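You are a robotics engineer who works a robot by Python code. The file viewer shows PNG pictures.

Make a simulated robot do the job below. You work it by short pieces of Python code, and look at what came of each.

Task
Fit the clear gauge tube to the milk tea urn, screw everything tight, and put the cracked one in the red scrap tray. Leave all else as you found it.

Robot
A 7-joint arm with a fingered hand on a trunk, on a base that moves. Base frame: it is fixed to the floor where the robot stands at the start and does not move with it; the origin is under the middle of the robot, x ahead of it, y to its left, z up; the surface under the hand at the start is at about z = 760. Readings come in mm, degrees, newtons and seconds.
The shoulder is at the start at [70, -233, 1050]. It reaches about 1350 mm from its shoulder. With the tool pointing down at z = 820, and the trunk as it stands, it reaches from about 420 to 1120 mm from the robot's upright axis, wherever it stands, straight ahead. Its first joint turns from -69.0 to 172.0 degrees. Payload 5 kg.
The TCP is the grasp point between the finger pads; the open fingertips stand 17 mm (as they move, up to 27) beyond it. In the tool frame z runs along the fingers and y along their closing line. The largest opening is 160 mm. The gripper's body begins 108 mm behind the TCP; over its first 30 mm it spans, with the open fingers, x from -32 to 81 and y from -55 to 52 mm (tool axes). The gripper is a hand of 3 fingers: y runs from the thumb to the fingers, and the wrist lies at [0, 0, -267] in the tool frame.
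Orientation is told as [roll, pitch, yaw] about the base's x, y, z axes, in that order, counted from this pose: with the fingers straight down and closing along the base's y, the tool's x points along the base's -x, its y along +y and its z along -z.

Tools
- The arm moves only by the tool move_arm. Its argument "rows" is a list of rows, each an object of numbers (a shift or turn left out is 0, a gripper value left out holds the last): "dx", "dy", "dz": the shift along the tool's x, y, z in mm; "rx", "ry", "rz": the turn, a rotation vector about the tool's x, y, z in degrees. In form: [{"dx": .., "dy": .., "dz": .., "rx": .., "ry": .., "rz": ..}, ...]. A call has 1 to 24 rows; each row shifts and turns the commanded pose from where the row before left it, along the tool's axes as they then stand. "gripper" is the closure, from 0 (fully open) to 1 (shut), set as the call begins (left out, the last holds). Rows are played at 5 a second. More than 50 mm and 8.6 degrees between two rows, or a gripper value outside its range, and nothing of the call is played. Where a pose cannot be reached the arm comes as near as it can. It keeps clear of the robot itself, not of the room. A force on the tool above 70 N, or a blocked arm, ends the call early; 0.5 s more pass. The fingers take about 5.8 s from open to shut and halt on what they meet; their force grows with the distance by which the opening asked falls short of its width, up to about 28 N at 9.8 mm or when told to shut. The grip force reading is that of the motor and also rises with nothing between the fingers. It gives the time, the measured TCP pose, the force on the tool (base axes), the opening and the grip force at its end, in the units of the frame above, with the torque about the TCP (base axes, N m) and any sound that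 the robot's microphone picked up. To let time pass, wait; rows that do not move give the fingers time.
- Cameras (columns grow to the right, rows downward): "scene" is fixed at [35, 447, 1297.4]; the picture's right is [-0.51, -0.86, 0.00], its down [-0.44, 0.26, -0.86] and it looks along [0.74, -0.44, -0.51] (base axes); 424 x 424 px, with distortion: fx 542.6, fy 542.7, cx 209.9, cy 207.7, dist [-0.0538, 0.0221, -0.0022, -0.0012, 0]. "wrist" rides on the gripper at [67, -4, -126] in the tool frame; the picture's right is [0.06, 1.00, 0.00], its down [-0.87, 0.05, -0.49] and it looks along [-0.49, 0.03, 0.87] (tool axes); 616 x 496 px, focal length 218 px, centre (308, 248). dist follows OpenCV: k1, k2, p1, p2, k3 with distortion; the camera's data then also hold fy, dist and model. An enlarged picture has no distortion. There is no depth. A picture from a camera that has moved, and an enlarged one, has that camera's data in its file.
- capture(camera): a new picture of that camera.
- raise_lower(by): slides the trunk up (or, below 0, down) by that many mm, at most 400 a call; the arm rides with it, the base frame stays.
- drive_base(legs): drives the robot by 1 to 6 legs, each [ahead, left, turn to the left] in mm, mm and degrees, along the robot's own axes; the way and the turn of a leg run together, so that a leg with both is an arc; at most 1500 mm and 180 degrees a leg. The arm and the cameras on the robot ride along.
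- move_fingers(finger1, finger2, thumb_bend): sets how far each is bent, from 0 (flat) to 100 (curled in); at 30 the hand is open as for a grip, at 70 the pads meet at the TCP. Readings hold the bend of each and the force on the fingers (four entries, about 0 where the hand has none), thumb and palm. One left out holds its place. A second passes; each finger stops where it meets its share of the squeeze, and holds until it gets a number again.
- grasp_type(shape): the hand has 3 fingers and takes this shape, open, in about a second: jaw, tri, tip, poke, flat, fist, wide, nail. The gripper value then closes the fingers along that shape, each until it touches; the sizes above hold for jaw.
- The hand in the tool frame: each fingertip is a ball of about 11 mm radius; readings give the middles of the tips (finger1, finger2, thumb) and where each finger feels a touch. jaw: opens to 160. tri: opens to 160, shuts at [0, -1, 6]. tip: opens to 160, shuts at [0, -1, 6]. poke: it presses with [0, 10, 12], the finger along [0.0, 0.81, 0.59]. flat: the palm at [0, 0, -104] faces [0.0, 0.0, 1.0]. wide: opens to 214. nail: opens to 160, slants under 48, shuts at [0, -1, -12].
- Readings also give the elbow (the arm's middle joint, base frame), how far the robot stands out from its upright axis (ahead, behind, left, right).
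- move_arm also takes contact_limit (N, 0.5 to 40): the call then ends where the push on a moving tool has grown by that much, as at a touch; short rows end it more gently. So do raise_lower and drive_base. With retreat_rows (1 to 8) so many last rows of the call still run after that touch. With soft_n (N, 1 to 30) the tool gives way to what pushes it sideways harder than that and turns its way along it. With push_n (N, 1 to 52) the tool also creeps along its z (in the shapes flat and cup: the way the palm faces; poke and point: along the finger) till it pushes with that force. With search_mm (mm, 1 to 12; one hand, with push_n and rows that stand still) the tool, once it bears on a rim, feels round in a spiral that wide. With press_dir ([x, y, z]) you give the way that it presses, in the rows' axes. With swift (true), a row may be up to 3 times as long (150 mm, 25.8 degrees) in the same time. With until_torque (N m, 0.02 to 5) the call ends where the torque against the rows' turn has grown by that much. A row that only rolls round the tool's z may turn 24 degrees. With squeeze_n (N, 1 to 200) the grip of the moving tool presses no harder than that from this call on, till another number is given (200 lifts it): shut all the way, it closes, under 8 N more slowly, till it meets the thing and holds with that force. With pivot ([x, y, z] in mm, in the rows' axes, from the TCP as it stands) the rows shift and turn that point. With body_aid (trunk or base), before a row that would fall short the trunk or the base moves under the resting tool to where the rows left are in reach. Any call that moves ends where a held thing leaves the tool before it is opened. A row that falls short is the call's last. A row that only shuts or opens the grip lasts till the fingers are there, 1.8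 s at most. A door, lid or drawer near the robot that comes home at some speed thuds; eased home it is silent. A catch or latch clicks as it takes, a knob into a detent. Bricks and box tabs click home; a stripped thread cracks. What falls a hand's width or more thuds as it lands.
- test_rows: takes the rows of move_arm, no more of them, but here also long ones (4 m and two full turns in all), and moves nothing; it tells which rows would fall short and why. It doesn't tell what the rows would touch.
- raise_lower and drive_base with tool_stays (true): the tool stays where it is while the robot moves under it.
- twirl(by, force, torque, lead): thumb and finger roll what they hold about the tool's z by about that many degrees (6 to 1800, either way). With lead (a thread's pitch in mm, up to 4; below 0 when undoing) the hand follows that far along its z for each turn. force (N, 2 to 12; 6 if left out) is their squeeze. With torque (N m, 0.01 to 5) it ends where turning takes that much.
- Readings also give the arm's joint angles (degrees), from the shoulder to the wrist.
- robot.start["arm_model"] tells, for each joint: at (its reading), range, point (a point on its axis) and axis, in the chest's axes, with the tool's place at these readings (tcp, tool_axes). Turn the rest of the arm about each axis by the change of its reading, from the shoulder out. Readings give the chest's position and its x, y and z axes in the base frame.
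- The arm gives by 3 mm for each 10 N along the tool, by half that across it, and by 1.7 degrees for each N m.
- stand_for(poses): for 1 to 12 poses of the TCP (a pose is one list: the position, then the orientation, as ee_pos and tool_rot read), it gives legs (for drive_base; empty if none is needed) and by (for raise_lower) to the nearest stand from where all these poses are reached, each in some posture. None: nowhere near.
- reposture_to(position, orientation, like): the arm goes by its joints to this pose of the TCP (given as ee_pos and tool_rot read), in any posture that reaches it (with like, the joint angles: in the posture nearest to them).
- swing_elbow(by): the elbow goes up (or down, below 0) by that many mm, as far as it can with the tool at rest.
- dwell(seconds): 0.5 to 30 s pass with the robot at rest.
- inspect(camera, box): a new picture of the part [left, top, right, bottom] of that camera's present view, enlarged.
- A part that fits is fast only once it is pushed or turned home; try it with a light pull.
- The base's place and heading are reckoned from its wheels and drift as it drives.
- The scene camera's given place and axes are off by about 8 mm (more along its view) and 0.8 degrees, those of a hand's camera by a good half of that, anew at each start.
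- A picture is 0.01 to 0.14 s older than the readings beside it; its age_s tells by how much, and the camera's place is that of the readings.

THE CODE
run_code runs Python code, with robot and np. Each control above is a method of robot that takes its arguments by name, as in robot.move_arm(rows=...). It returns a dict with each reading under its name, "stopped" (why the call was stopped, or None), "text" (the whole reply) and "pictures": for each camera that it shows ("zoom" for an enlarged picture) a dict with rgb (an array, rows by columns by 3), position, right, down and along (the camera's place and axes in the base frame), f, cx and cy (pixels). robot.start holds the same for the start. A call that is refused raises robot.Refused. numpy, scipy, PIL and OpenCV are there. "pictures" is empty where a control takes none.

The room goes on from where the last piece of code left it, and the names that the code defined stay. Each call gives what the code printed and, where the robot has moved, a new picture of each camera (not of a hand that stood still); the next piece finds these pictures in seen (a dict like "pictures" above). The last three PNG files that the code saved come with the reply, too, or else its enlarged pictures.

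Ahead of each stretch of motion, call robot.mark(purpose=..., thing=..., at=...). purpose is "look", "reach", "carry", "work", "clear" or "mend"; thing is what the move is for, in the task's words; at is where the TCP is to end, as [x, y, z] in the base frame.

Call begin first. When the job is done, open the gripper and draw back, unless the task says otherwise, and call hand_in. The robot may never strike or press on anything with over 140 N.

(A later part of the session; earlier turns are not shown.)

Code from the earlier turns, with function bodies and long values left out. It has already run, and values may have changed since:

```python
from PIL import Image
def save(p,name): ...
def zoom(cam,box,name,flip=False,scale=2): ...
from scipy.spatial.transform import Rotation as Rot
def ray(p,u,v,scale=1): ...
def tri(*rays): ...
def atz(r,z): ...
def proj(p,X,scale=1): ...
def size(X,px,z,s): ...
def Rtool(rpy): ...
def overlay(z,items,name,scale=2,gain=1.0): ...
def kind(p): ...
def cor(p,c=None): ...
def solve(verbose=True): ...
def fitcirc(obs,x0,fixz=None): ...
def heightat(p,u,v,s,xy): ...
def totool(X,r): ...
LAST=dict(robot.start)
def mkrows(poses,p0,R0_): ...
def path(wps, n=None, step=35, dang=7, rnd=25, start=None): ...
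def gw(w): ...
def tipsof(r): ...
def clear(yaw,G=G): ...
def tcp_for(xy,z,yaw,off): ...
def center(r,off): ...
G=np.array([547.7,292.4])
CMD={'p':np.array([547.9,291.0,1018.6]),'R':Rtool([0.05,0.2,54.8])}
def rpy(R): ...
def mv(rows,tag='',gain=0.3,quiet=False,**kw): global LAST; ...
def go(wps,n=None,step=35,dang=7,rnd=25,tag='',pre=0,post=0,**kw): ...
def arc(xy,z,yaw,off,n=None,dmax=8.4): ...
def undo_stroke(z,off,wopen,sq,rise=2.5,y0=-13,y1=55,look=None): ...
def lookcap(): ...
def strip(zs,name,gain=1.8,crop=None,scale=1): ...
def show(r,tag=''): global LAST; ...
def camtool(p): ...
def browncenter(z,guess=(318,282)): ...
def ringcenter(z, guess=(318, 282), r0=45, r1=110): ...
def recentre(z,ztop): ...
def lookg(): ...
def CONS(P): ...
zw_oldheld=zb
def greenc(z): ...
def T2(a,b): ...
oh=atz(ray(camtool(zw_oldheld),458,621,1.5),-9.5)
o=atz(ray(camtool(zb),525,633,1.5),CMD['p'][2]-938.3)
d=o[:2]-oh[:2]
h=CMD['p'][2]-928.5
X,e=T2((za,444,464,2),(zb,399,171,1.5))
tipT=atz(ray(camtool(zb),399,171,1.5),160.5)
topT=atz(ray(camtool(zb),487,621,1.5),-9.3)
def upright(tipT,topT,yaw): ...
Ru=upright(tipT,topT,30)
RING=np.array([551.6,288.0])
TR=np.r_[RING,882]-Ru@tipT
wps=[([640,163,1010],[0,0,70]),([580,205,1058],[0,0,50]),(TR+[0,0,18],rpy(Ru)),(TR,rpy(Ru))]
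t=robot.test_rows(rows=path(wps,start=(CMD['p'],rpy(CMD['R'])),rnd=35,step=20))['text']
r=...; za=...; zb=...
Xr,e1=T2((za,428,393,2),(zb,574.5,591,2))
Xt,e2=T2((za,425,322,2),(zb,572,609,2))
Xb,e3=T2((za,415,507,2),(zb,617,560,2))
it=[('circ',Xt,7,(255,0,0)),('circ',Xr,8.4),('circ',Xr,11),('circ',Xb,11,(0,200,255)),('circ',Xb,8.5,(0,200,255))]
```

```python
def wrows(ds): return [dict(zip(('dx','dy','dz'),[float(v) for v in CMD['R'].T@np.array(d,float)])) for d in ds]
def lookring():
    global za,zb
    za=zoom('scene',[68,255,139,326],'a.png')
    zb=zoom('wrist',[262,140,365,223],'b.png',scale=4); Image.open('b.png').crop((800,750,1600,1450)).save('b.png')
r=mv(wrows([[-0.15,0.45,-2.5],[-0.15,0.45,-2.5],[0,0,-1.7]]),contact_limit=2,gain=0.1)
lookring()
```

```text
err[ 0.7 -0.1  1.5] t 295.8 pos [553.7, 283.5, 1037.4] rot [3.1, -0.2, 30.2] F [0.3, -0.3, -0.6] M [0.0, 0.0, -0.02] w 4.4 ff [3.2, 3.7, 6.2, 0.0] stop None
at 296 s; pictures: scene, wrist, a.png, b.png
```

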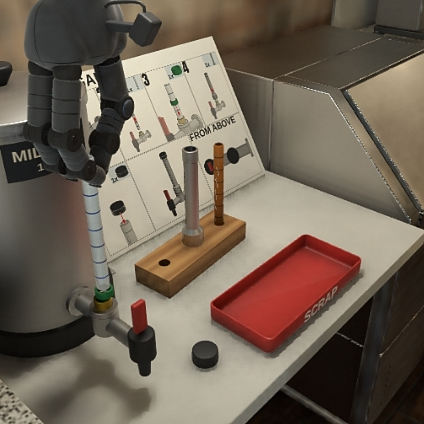

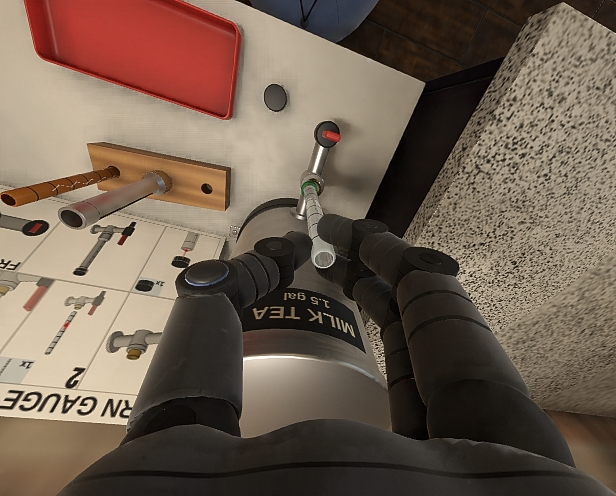

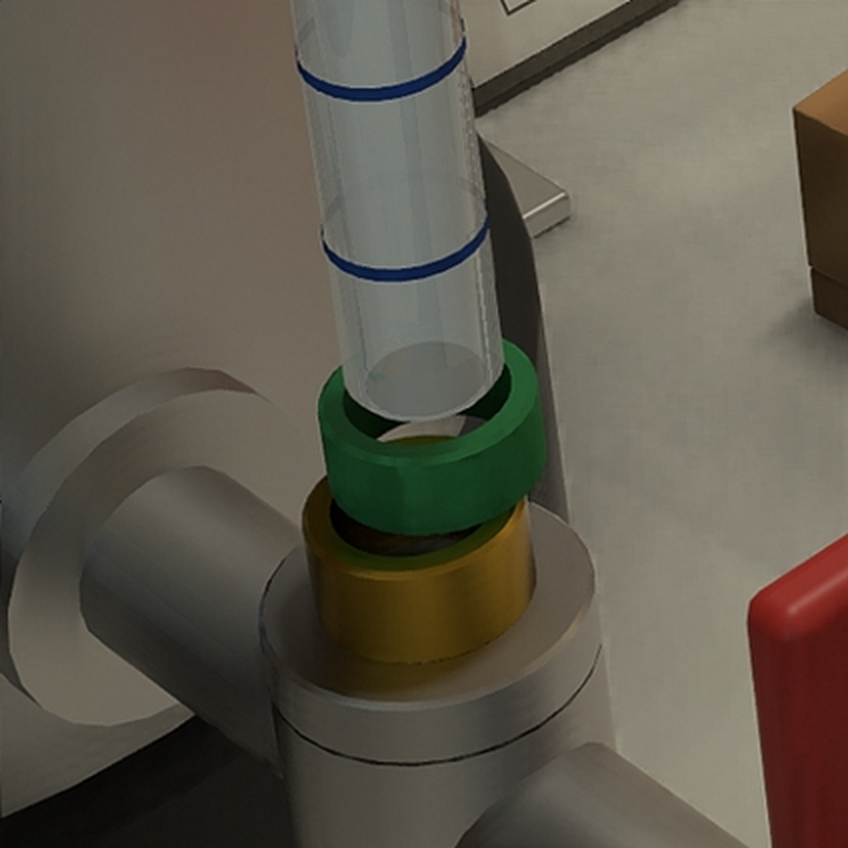

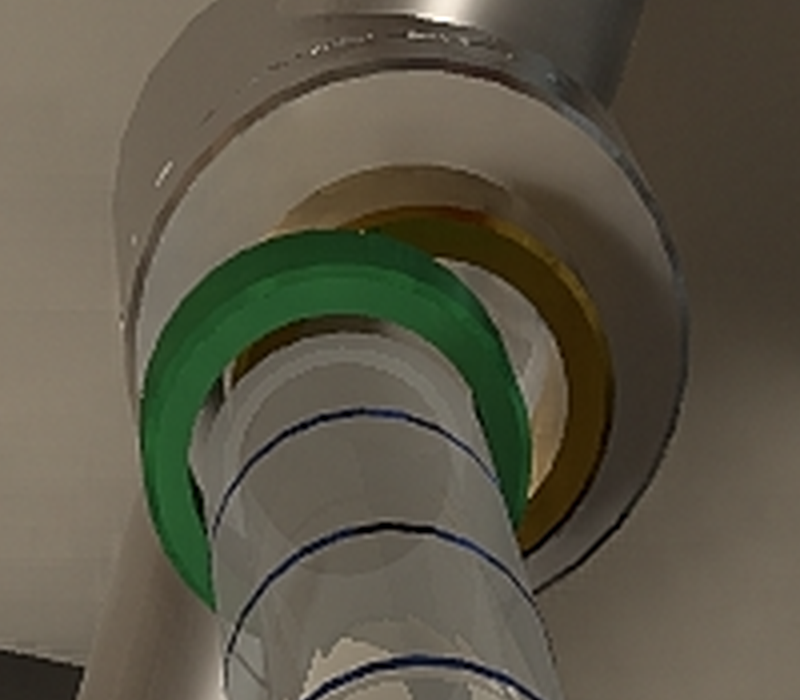

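```python
robot.mark(purpose='work',thing='clear gauge tube (through the green ring into the stub)',at=[549.5,287.5,1006])
r=mv(wrows([[0,0,-1.5]]*5+[[-0.94,0.92,-0.25]]*4),contact_limit=2,gain=0.1)
lookring()
```

```text
err[ 0.7 -1.6 -0.7] t 298.1 pos [549.8, 285.7, 1027.0] rot [3.2, -0.2, 30.1] F [-0.6, 0.0, 0.0] M [-0.04, -0.01, -0.03] w 4.4 ff [3.3, 3.7, 6.2, 0.0] stop None
at 298 s; pictures: scene, wrist, a.png, b.png
```

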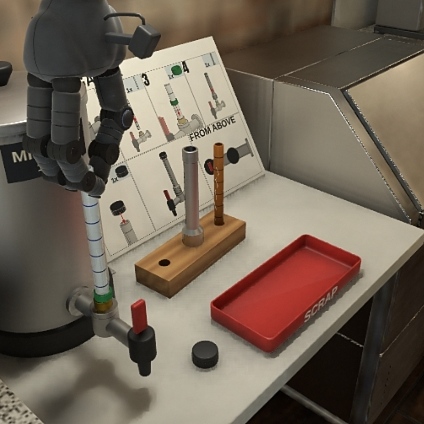

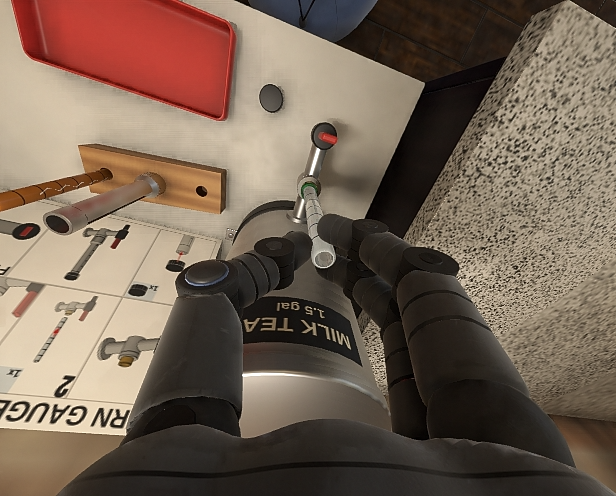

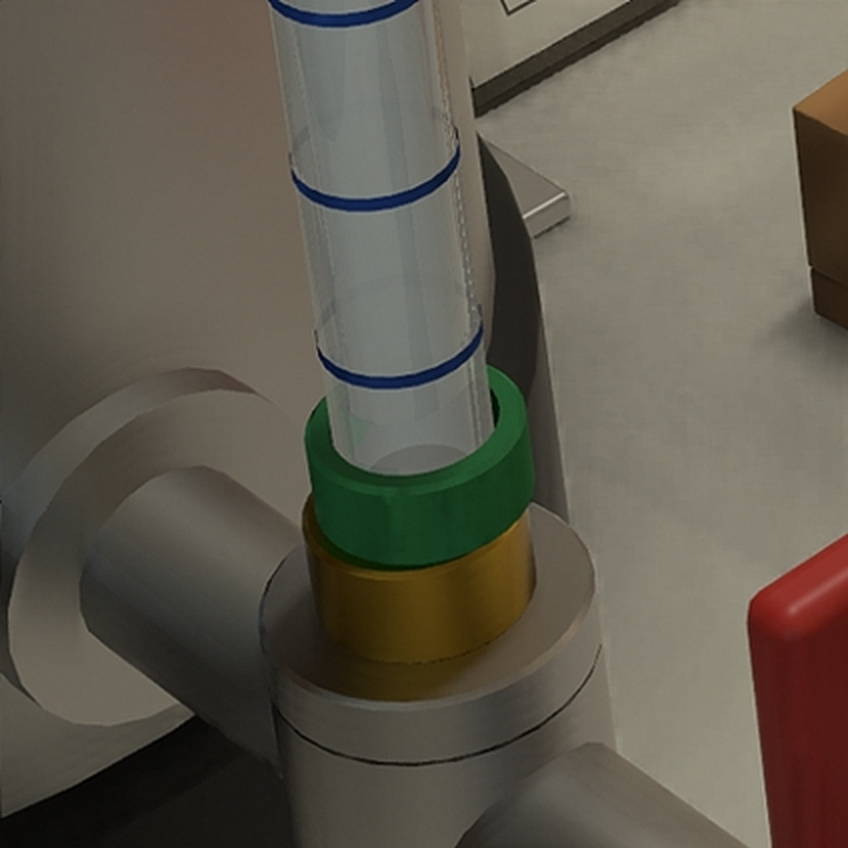

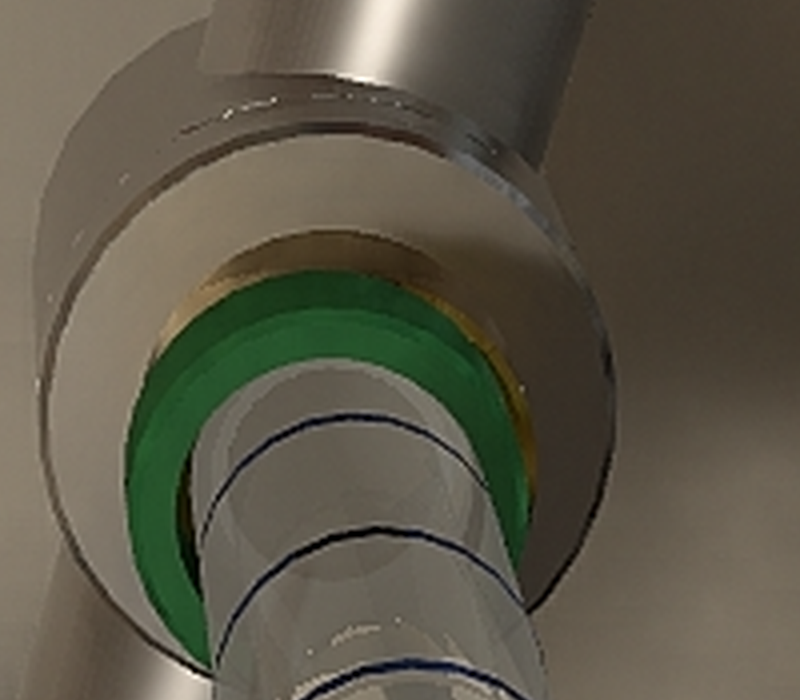

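```python
r=mv(wrows([[0.25,0.55,-0.8]]+[[0,0,-1.5]]*4+[[0,0,-2.5]]*4+[[0,0,-1.2]]*8),contact_limit=2.5,gain=0.1)
lookring(); zc=zoom('scene',[50,160,130,240],'c.png')
```

```text
err[-0.5 -1.2  2.9] t 302.2 pos [549.1, 286.4, 1004.1] rot [3.2, -0.2, 30.1] F [0.3, -0.7, -0.1] M [0.0, 0.04, 0.01] w 5.0 ff [3.7, 4.1, 6.5, 0.0] stop stopped in row 17: the force on the tool changed by as much as was asked; the commanded pose now lies on the row's line, as far along as the tool got
      {'stopped in row 17': "the force on the tool changed by as much as was asked; the commanded pose now lies on the row's line, as far along as the tool got"}
at 302 s; pictures: scene, wrist, a.png, b.png, c.png
```

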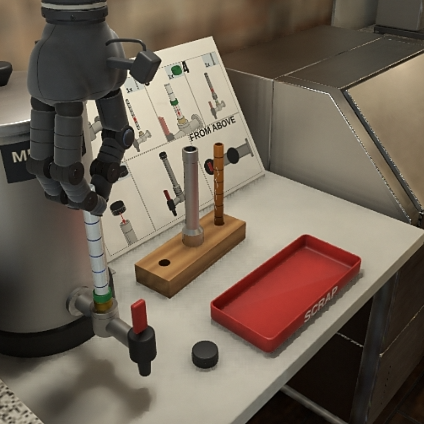

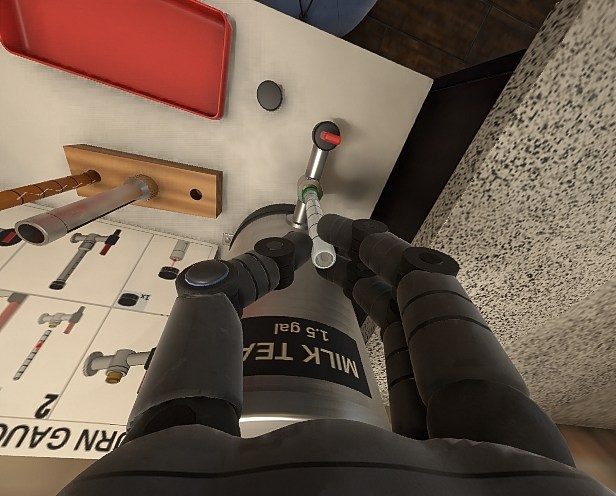

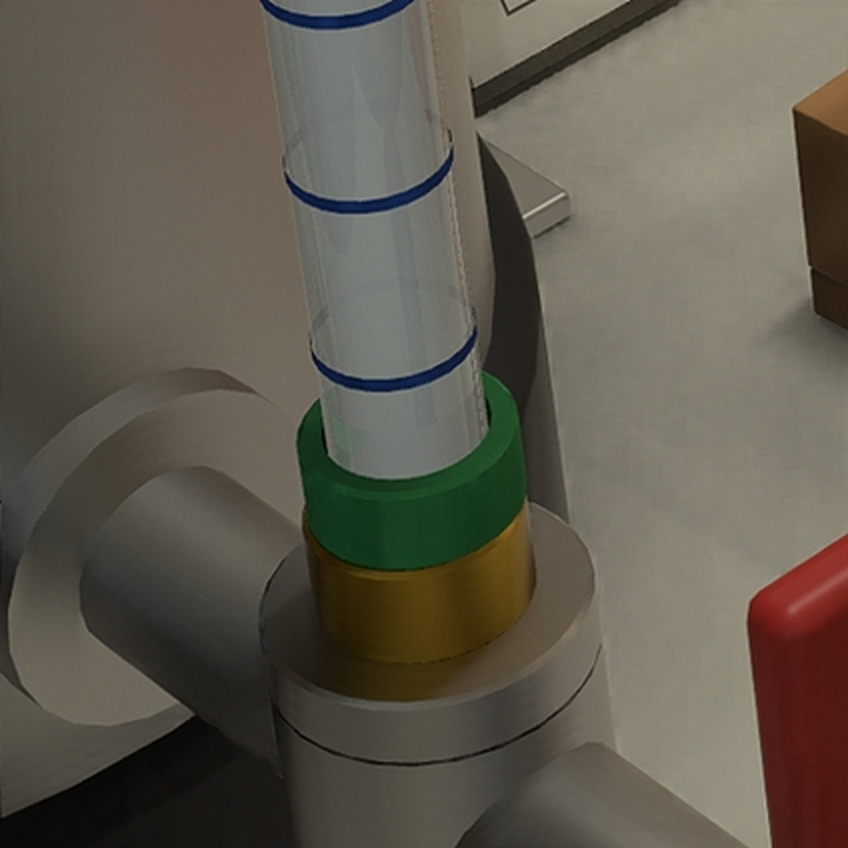

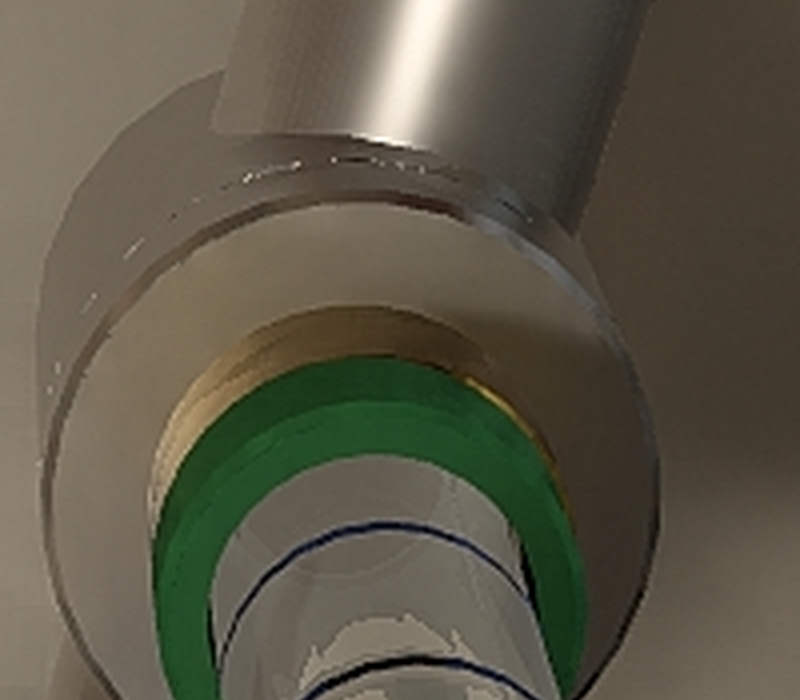

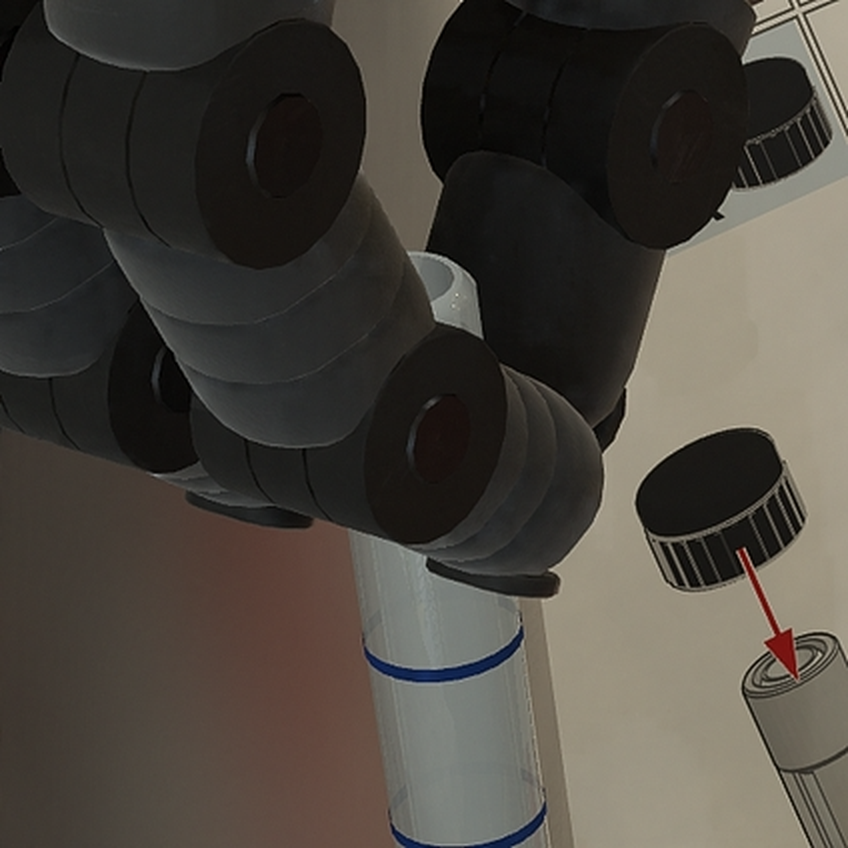

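```python
robot.mark(purpose='clear',thing='clear gauge tube',at=[549,286,1045])
r=mv([{}],gripper=gw(29))
TGp=np.array([684.3,92.1,954.2])+Rtool([0,0,55])@[0.4,-1.1,0]
robot.mark(purpose='reach',thing='gauge guard',at=[float(v) for v in TGp])
p=CMD['p']
r=go([(np.r_[p[:2],1058],[1.5,0,32]),([597,185,1045],[0,0,48]),(np.r_[TGp[:2],1010],[0,0,55]),(np.r_[TGp[:2],981],[0,0,55])],rnd=24,step=28,gain=0.4)
zb=zoom('wrist',[262,180,365,263],'b.png',scale=1.5)
zs_newtop=zoom('scene',[50,160,130,240],'a.png')
```

```text
err[ 0.  -0.1 -0. ] t 303.4 pos [549.1, 286.4, 1004.1] rot [3.2, -0.2, 30.2] F [0.0, 0.1, 0.01] M [0.0, -0.03, -0.01] w 29.5 ff [0.0, 0.0, 0.1, 0.1] stop None
 err[ 0.8 -0.8  1.1] t 308.0 pos [685.9, 90.4, 982.1] rot [-0.3, 0.1, 54.9] F [0.8, 0.1, -0.1] M [0.01, -0.01, 0.03] w 29.2 ff [0.1, 0.1, 0.0, 0.1] stop None
at 308 s; pictures: scene, wrist, b.png, a.png
```

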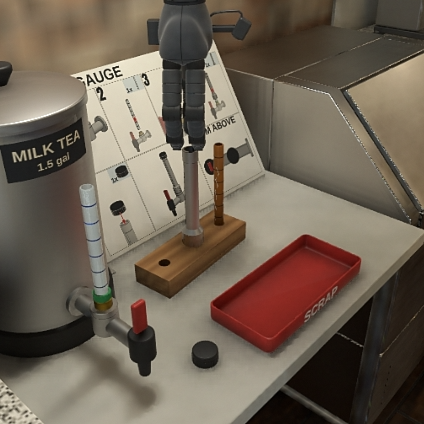

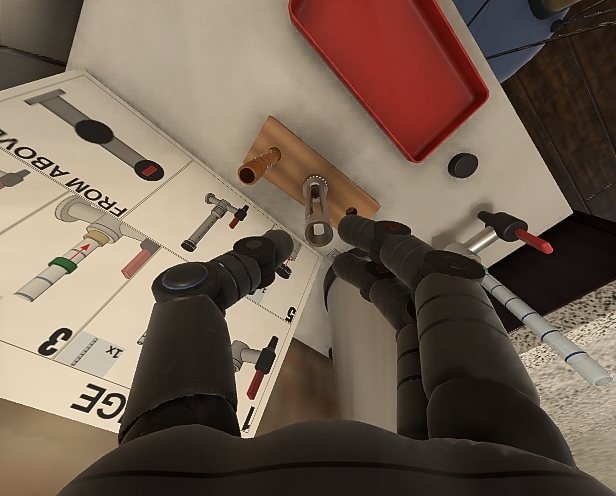

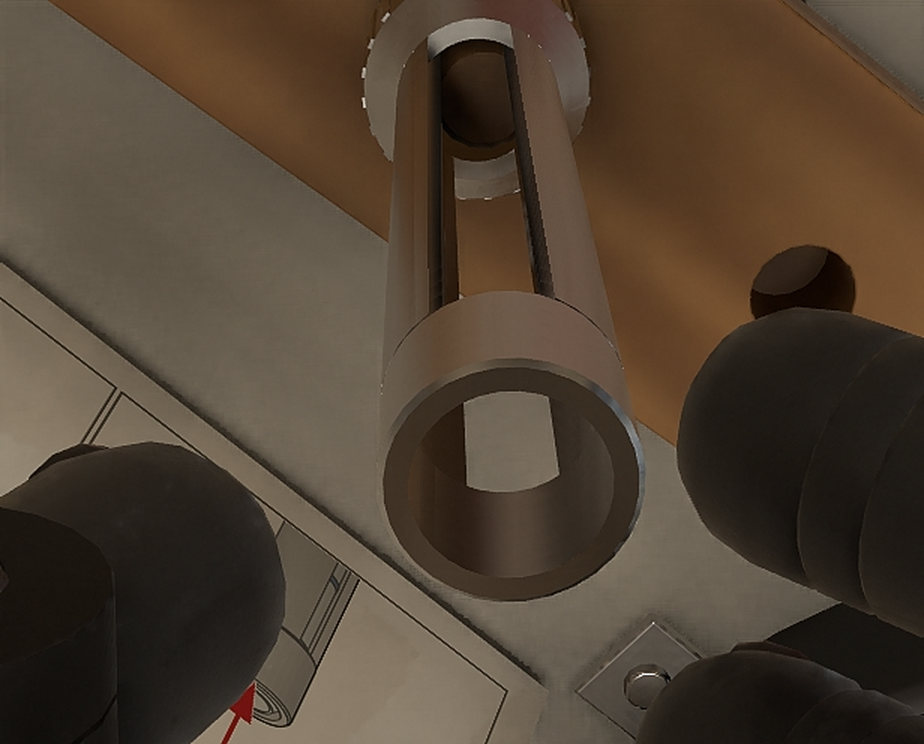

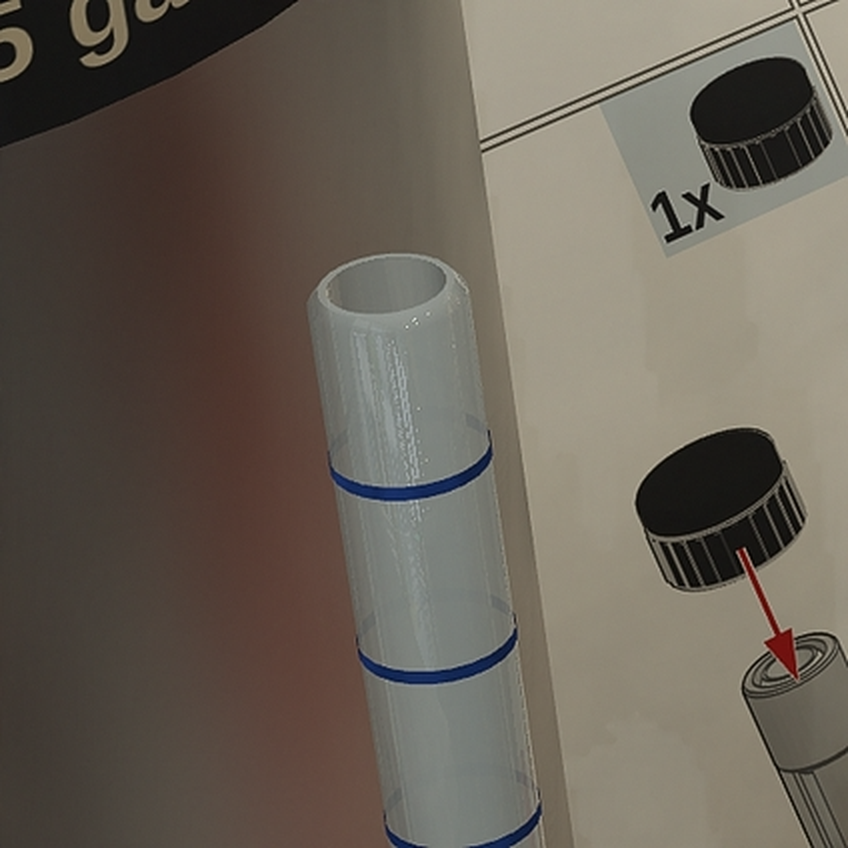

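```python
o=atz(ray(camtool(zb),514,483,1.5),CMD['p'][2]-957.3); print(o)
d=o[:2]-np.array([0.5,4.0]); print(d); assert np.linalg.norm(d)<4
h=CMD['p'][2]-954
r=mv([{'dx':d[0],'dy':d[1],'dz':h*.2},{'dz':h*.3},{'dz':h*.3},{'dz':h*.2}],contact_limit=3)
assert not r['stopped']
r=mv([{},{}],gripper=1,squeeze_n=14); print(r.get('touch'),r['grip_force'])
assert min(r['finger forces'][i] for i in(0,1,4))>2
robot.mark(purpose='carry',thing='gauge guard',at=[551,290,1017])
r=mv([{'dz':-3}]+[{'dz':-5}]*8,contact_limit=4)
za=zoom('scene',[150,185,240,275],'a.png')
zb=zoom('wrist',[250,160,390,273],'b.png',scale=2)
```

```text
[ 1.5  3.9 24.2]
[ 1.  -0.1]
 err[-0.   0.6  0.3] t 309.4 pos [684.8, 90.5, 954.4] rot [-0.3, 0.1, 54.9] F [-0.2, 0.0, 0.2] M [0.05, 0.02, 0.02] w 29.2 ff [0.1, 0.1, 0.0, 0.1] stop None
 err[-0.3  0.5  0.3] t 310.9 pos [684.5, 90.5, 954.4] rot [-0.2, 0.1, 54.9] F [-0.16, 0.04, 0.26] M [0.02, 0.02, 0.01] w 13.7 ff [6.9, 6.0, 11.5, 0.0] stop None
[[8.8, 13.9, 5.8], [-8.3, 12.4, 6.3], [-0.2, -7.3, 4.3]] 13.7
 err[0.8 0.8 1.5] t 313.0 pos [685.6, 90.9, 998.4] rot [-0.3, 0.1, 54.9] F [0.3, -0.2, -0.6] M [-0.01, 0.0, 0.01] w 13.5 ff [7.0, 5.9, 11.5, 0.1] stop None
at 313 s; pictures: scene, wrist, a.png, b.png
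```

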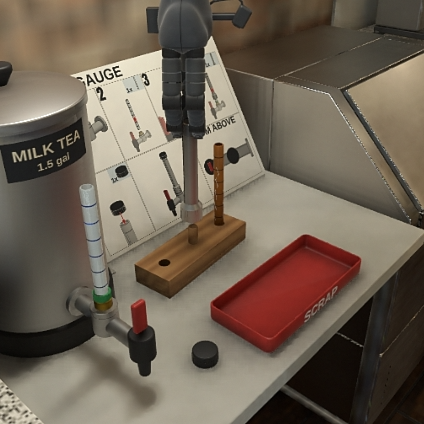

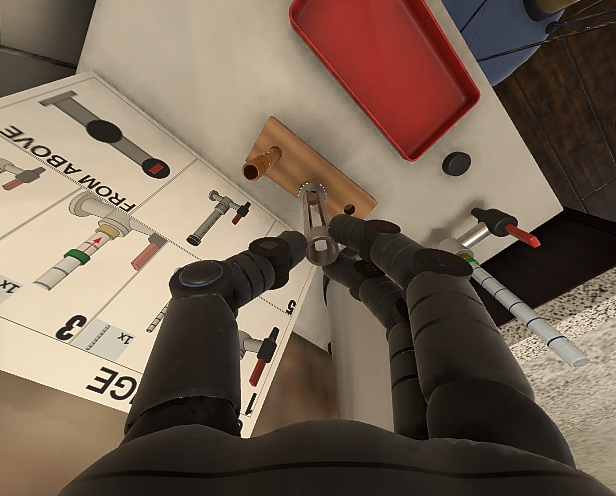

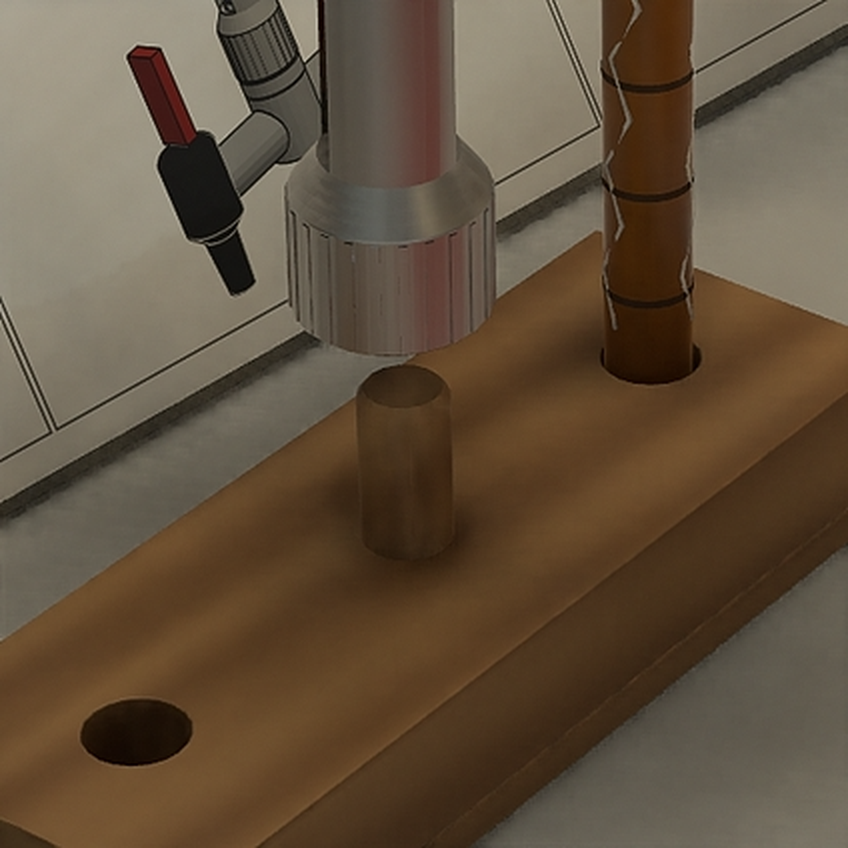

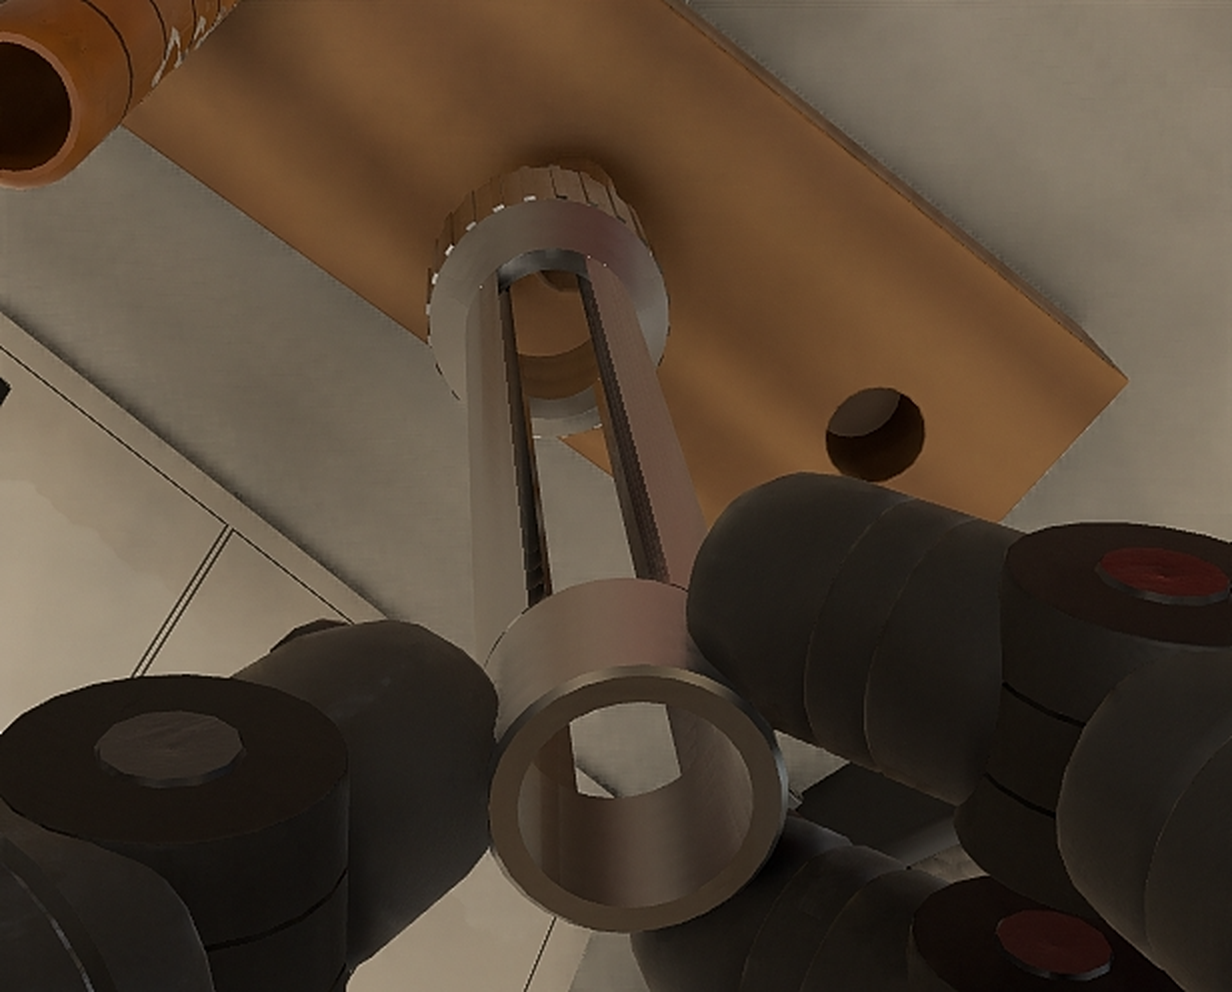

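```python
nutT=atz(ray(camtool(zb),548,318,2),138); topT=atz(ray(camtool(zb),636,805,2),-3.3); tipT=topT+(nutT-topT)*(164.3/141.3); print(nutT,topT,tipT)
Ru=upright(tipT,topT,55); print(rpy(Ru))
TR=np.r_[G,1023]-Ru@tipT; print(TR)
p=CMD['p']
wps=[(p+[-5,5,60],[0,0,55]),([575,215,1198],rpy(Ru)),(TR+[0,0,16],rpy(Ru)),(TR,rpy(Ru))]
t=robot.test_rows(rows=path(wps,start=(CMD['p'],rpy(CMD['R'])),rnd=35,step=24))['text'];print(t)
if t.startswith('every'):
    r=go(wps,rnd=35,step=24,gain=0.4)
    za=zoom('scene',[40,130,130,220],'a.png')
    zb=zoom('wrist',[262,140,365,223],'b.png',scale=2)
```

```text
[ -1.2  -0.4 138. ] [ 1.3  4.9 -3.3] [ -1.6069356   -1.26270347 161.        ]
[ 2.14747644  1.01261799 55.01897945]
[ 552.31862414  290.67857105 1183.93750854]
every row is in reach
fingertips at the last pose, as now bent (base frame): [[528.0, 290.0, 1179.0], [547.0, 313.0, 1179.0], [565.0, 282.0, 1180.0]]
 err[0.4 0.4 0.5] t 318.3 pos [552.6, 291.1, 1184.0] rot [2.1, 1.0, 54.8] F [-0.5, 0.0, -1.4] M [-0.01, -0.01, 0.0] w 13.0 ff [7.0, 5.5, 10.9, 0.1] stop None
at 318 s; pictures: scene, wrist, a.png, b.png
```

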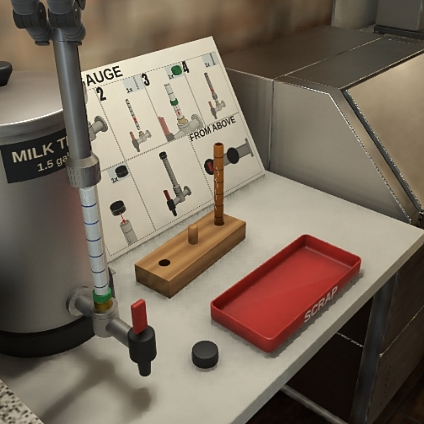

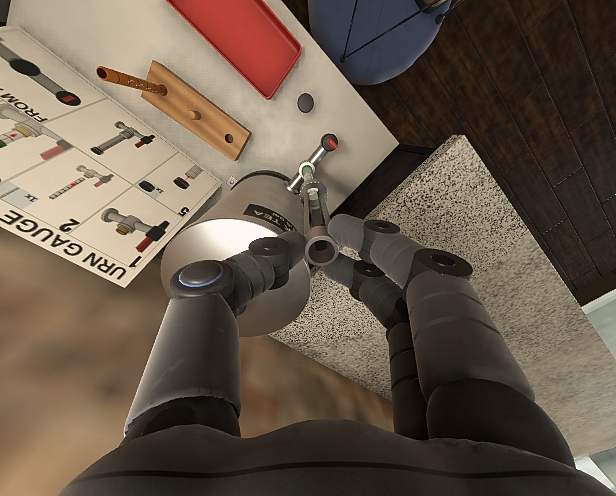

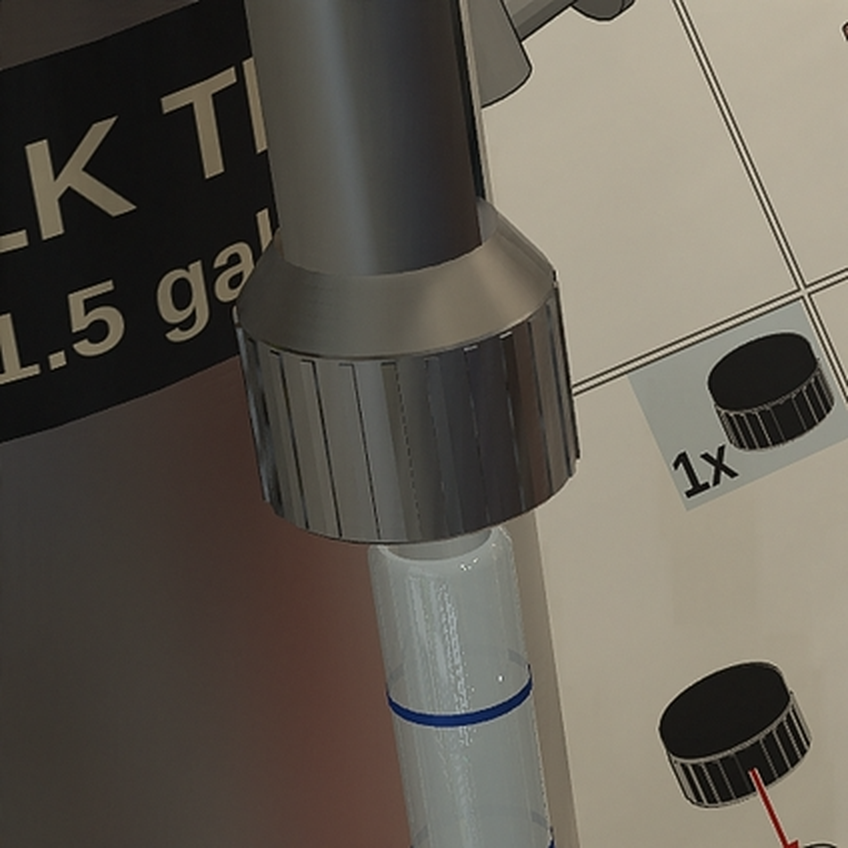

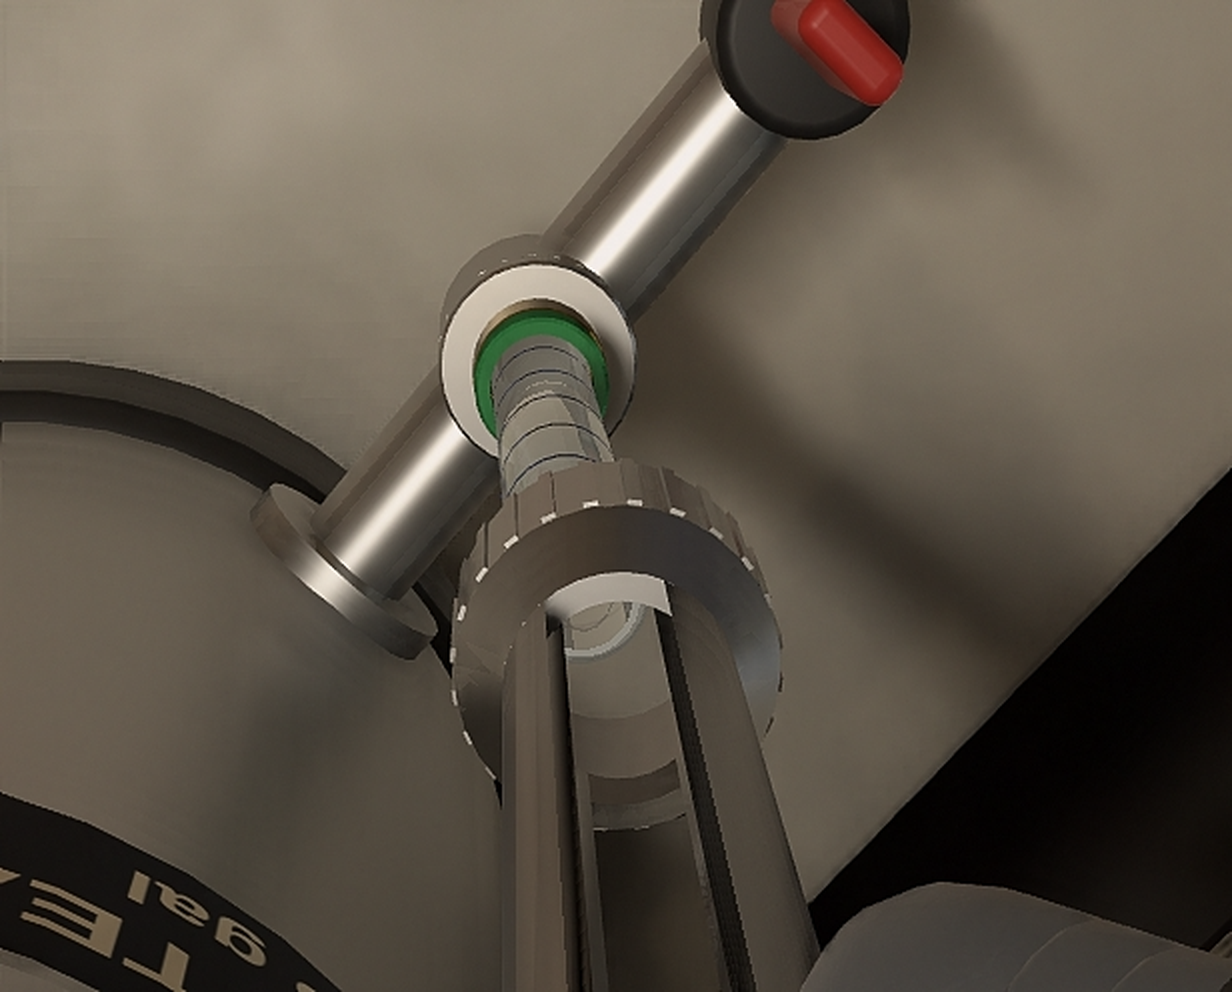

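```python
zc=zoom('wrist',[250,160,390,273],'c.png',scale=2)
nutT=atz(ray(camtool(zb),617,667,2),138); tubeT=atz(ray(camtool(zb),583,600,2),169); colT=atz(ray(camtool(zb),538,361,2),333); print(nutT,tubeT,colT)
Xn,e=T2((za,395,292,2),(zb,617,667,2)); Xt,e2=T2((za,438,535,2),(zb,583,600,2)); print(Xn,e,Xt,e2)
```

```text
[ -0.6   1.3 138. ] [ -1.8  -2.1 169. ] [ -3.7  -9.1 333. ]
[ 546.2  293.2 1047. ] [0.0, 0.0] [ 548.2  292.1 1015.5] [0.5, 0.5]
at 318 s; pictures: c.png
```

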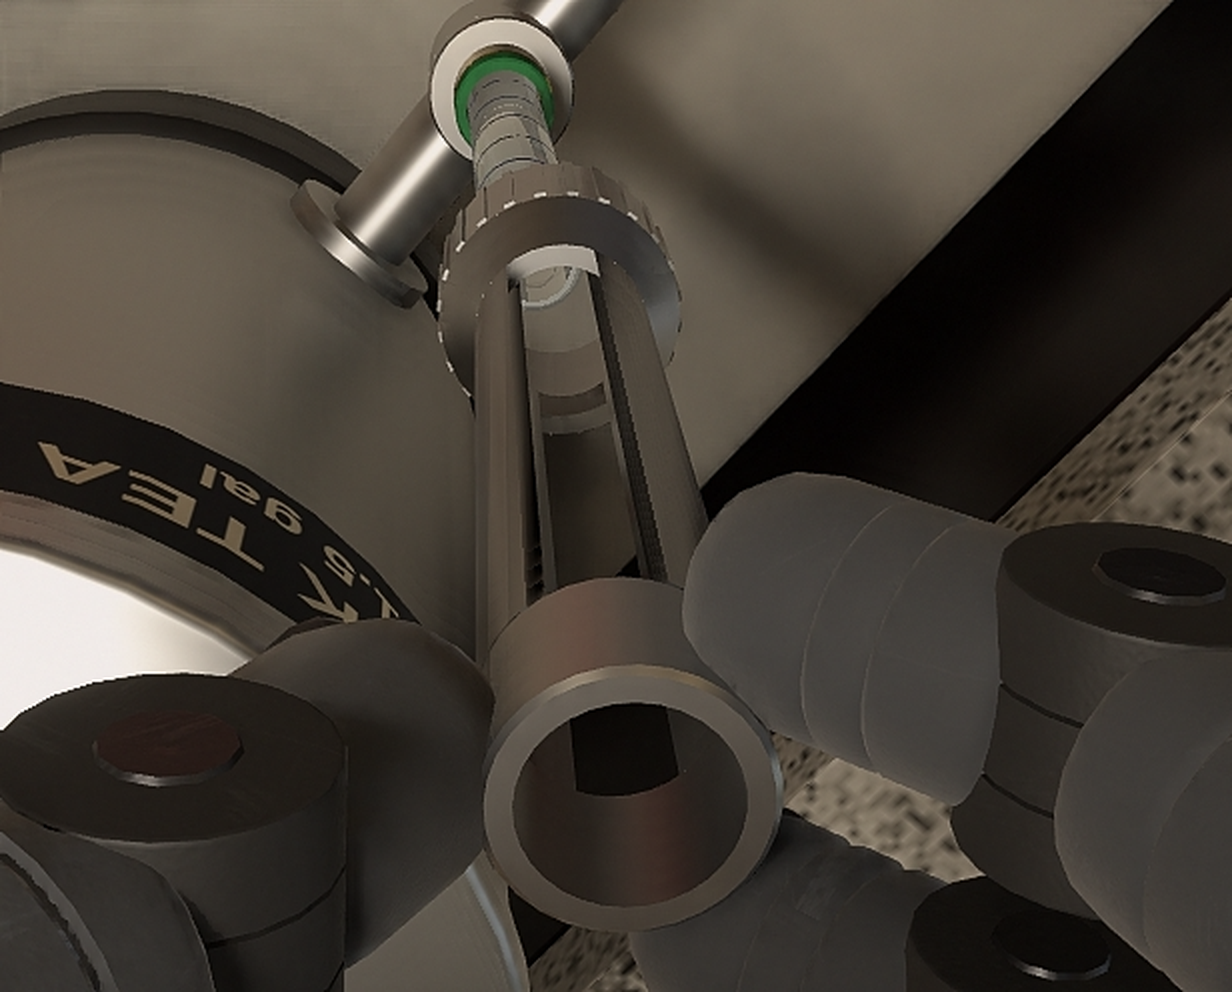

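```python
rows=[{'dx':-0.42-0.03,'dy':-1.05-0.1,'rx':0.5,'dz':2.5}]*2+[{'dx':-0.0116*4,'dy':-0.024*4,'dz':4}]*5
r=mv(rows,pivot=[float(v) for v in nutT],contact_limit=3)
za=zoom('scene',[40,130,130,220],'a.png')
zb=zoom('wrist',[262,140,365,223],'b.png',scale=2)
```

```text
err[-0.4 -0.3 -0.2] t 320.1 pos [552.3, 291.2, 1158.7] rot [1.3, 0.9, 54.9] F [0.2, -0.2, -0.6] M [0.03, 0.01, -0.03] w 13.0 ff [7.0, 5.5, 10.9, 0.0] stop None
at 320 s; pictures: scene, wrist, a.png, b.png
```

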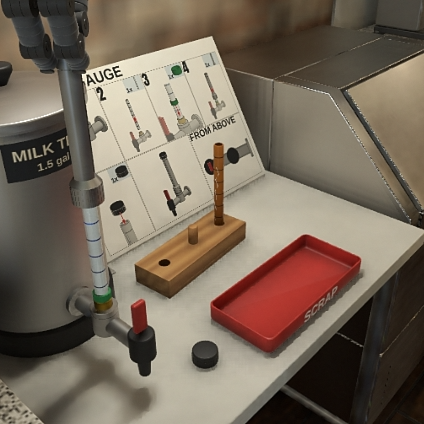

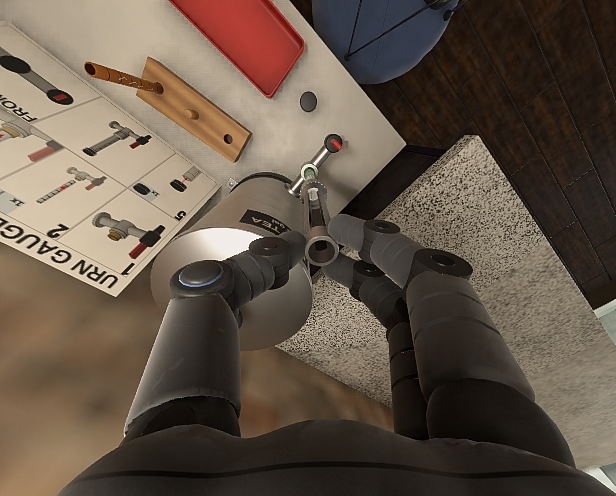

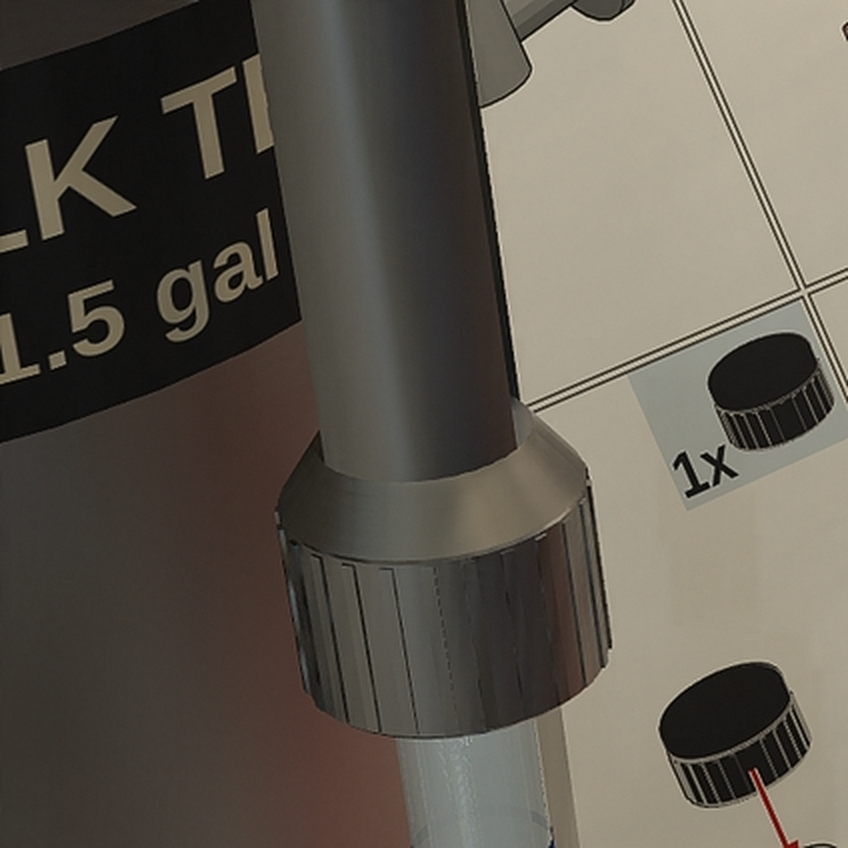

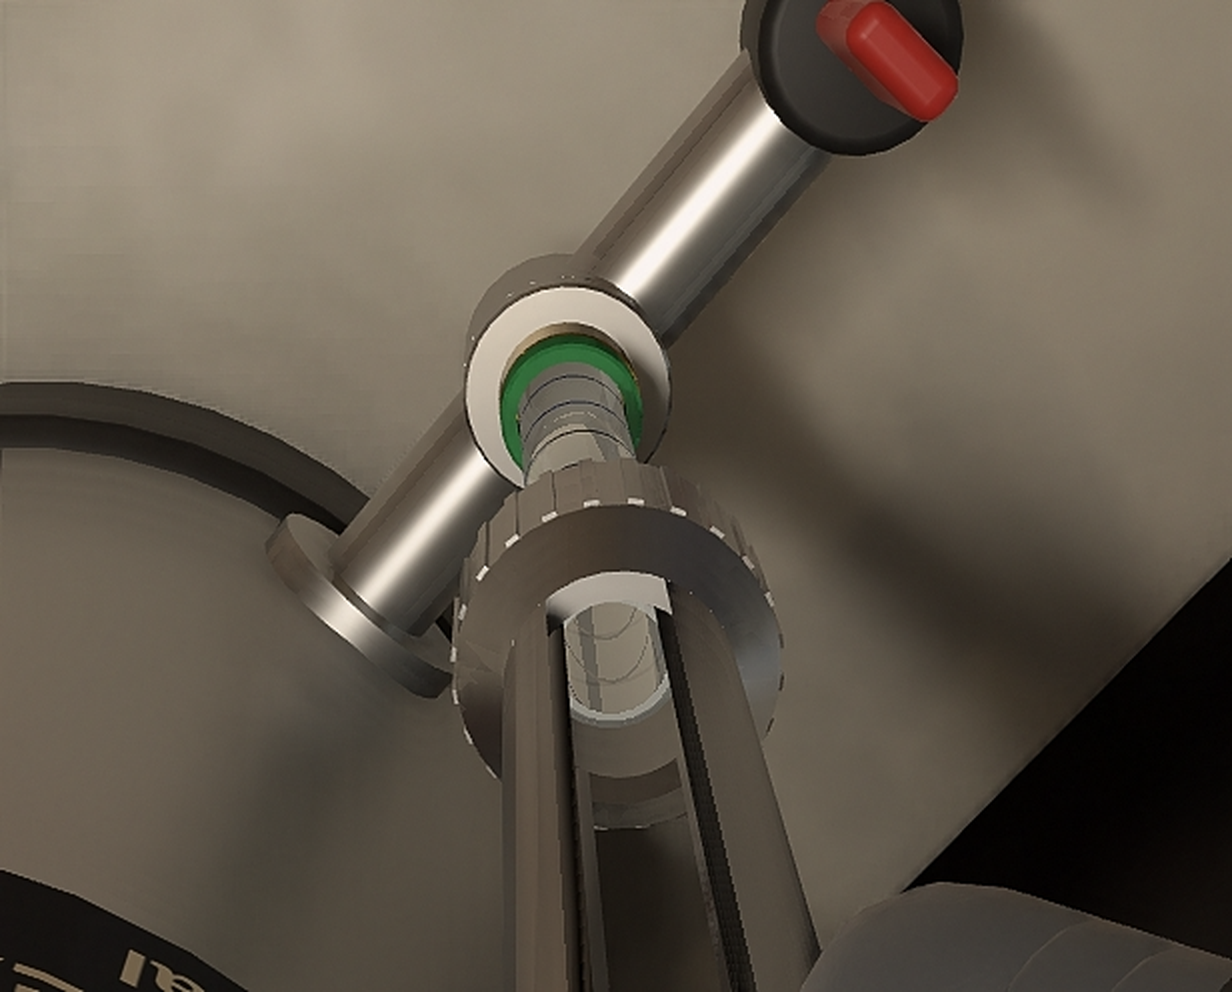

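```python
r=mv(wrows([[0,0,-3.5]]*4+[[-0.05,0,-12]]*9+[[0,0,-3]]*4+[[0,0,-2]]*7),contact_limit=3)
za=zoom('scene',[55,265,145,355],'a.png')
zb=zoom('wrist',[250,160,390,273],'b.png',scale=1.5)
```

```text
err[ 2.1  0.3 22.8] t 326.3 pos [554.4, 291.7, 1034.0] rot [1.3, 0.9, 54.9] F [0.7, -0.3, 0.3] M [0.0, -0.01, 0.01] w 13.4 ff [8.0, 6.3, 12.2, 0.1] stop stopped in row 16: the force on the tool changed by as much as was asked; the commanded pose now lies on the row's line, as far along as the tool got
      {'stopped in row 16': "the force on the tool changed by as much as was asked; the commanded pose now lies on the row's line, as far along as the tool got"}
at 326 s; pictures: scene, wrist, a.png, b.png
```

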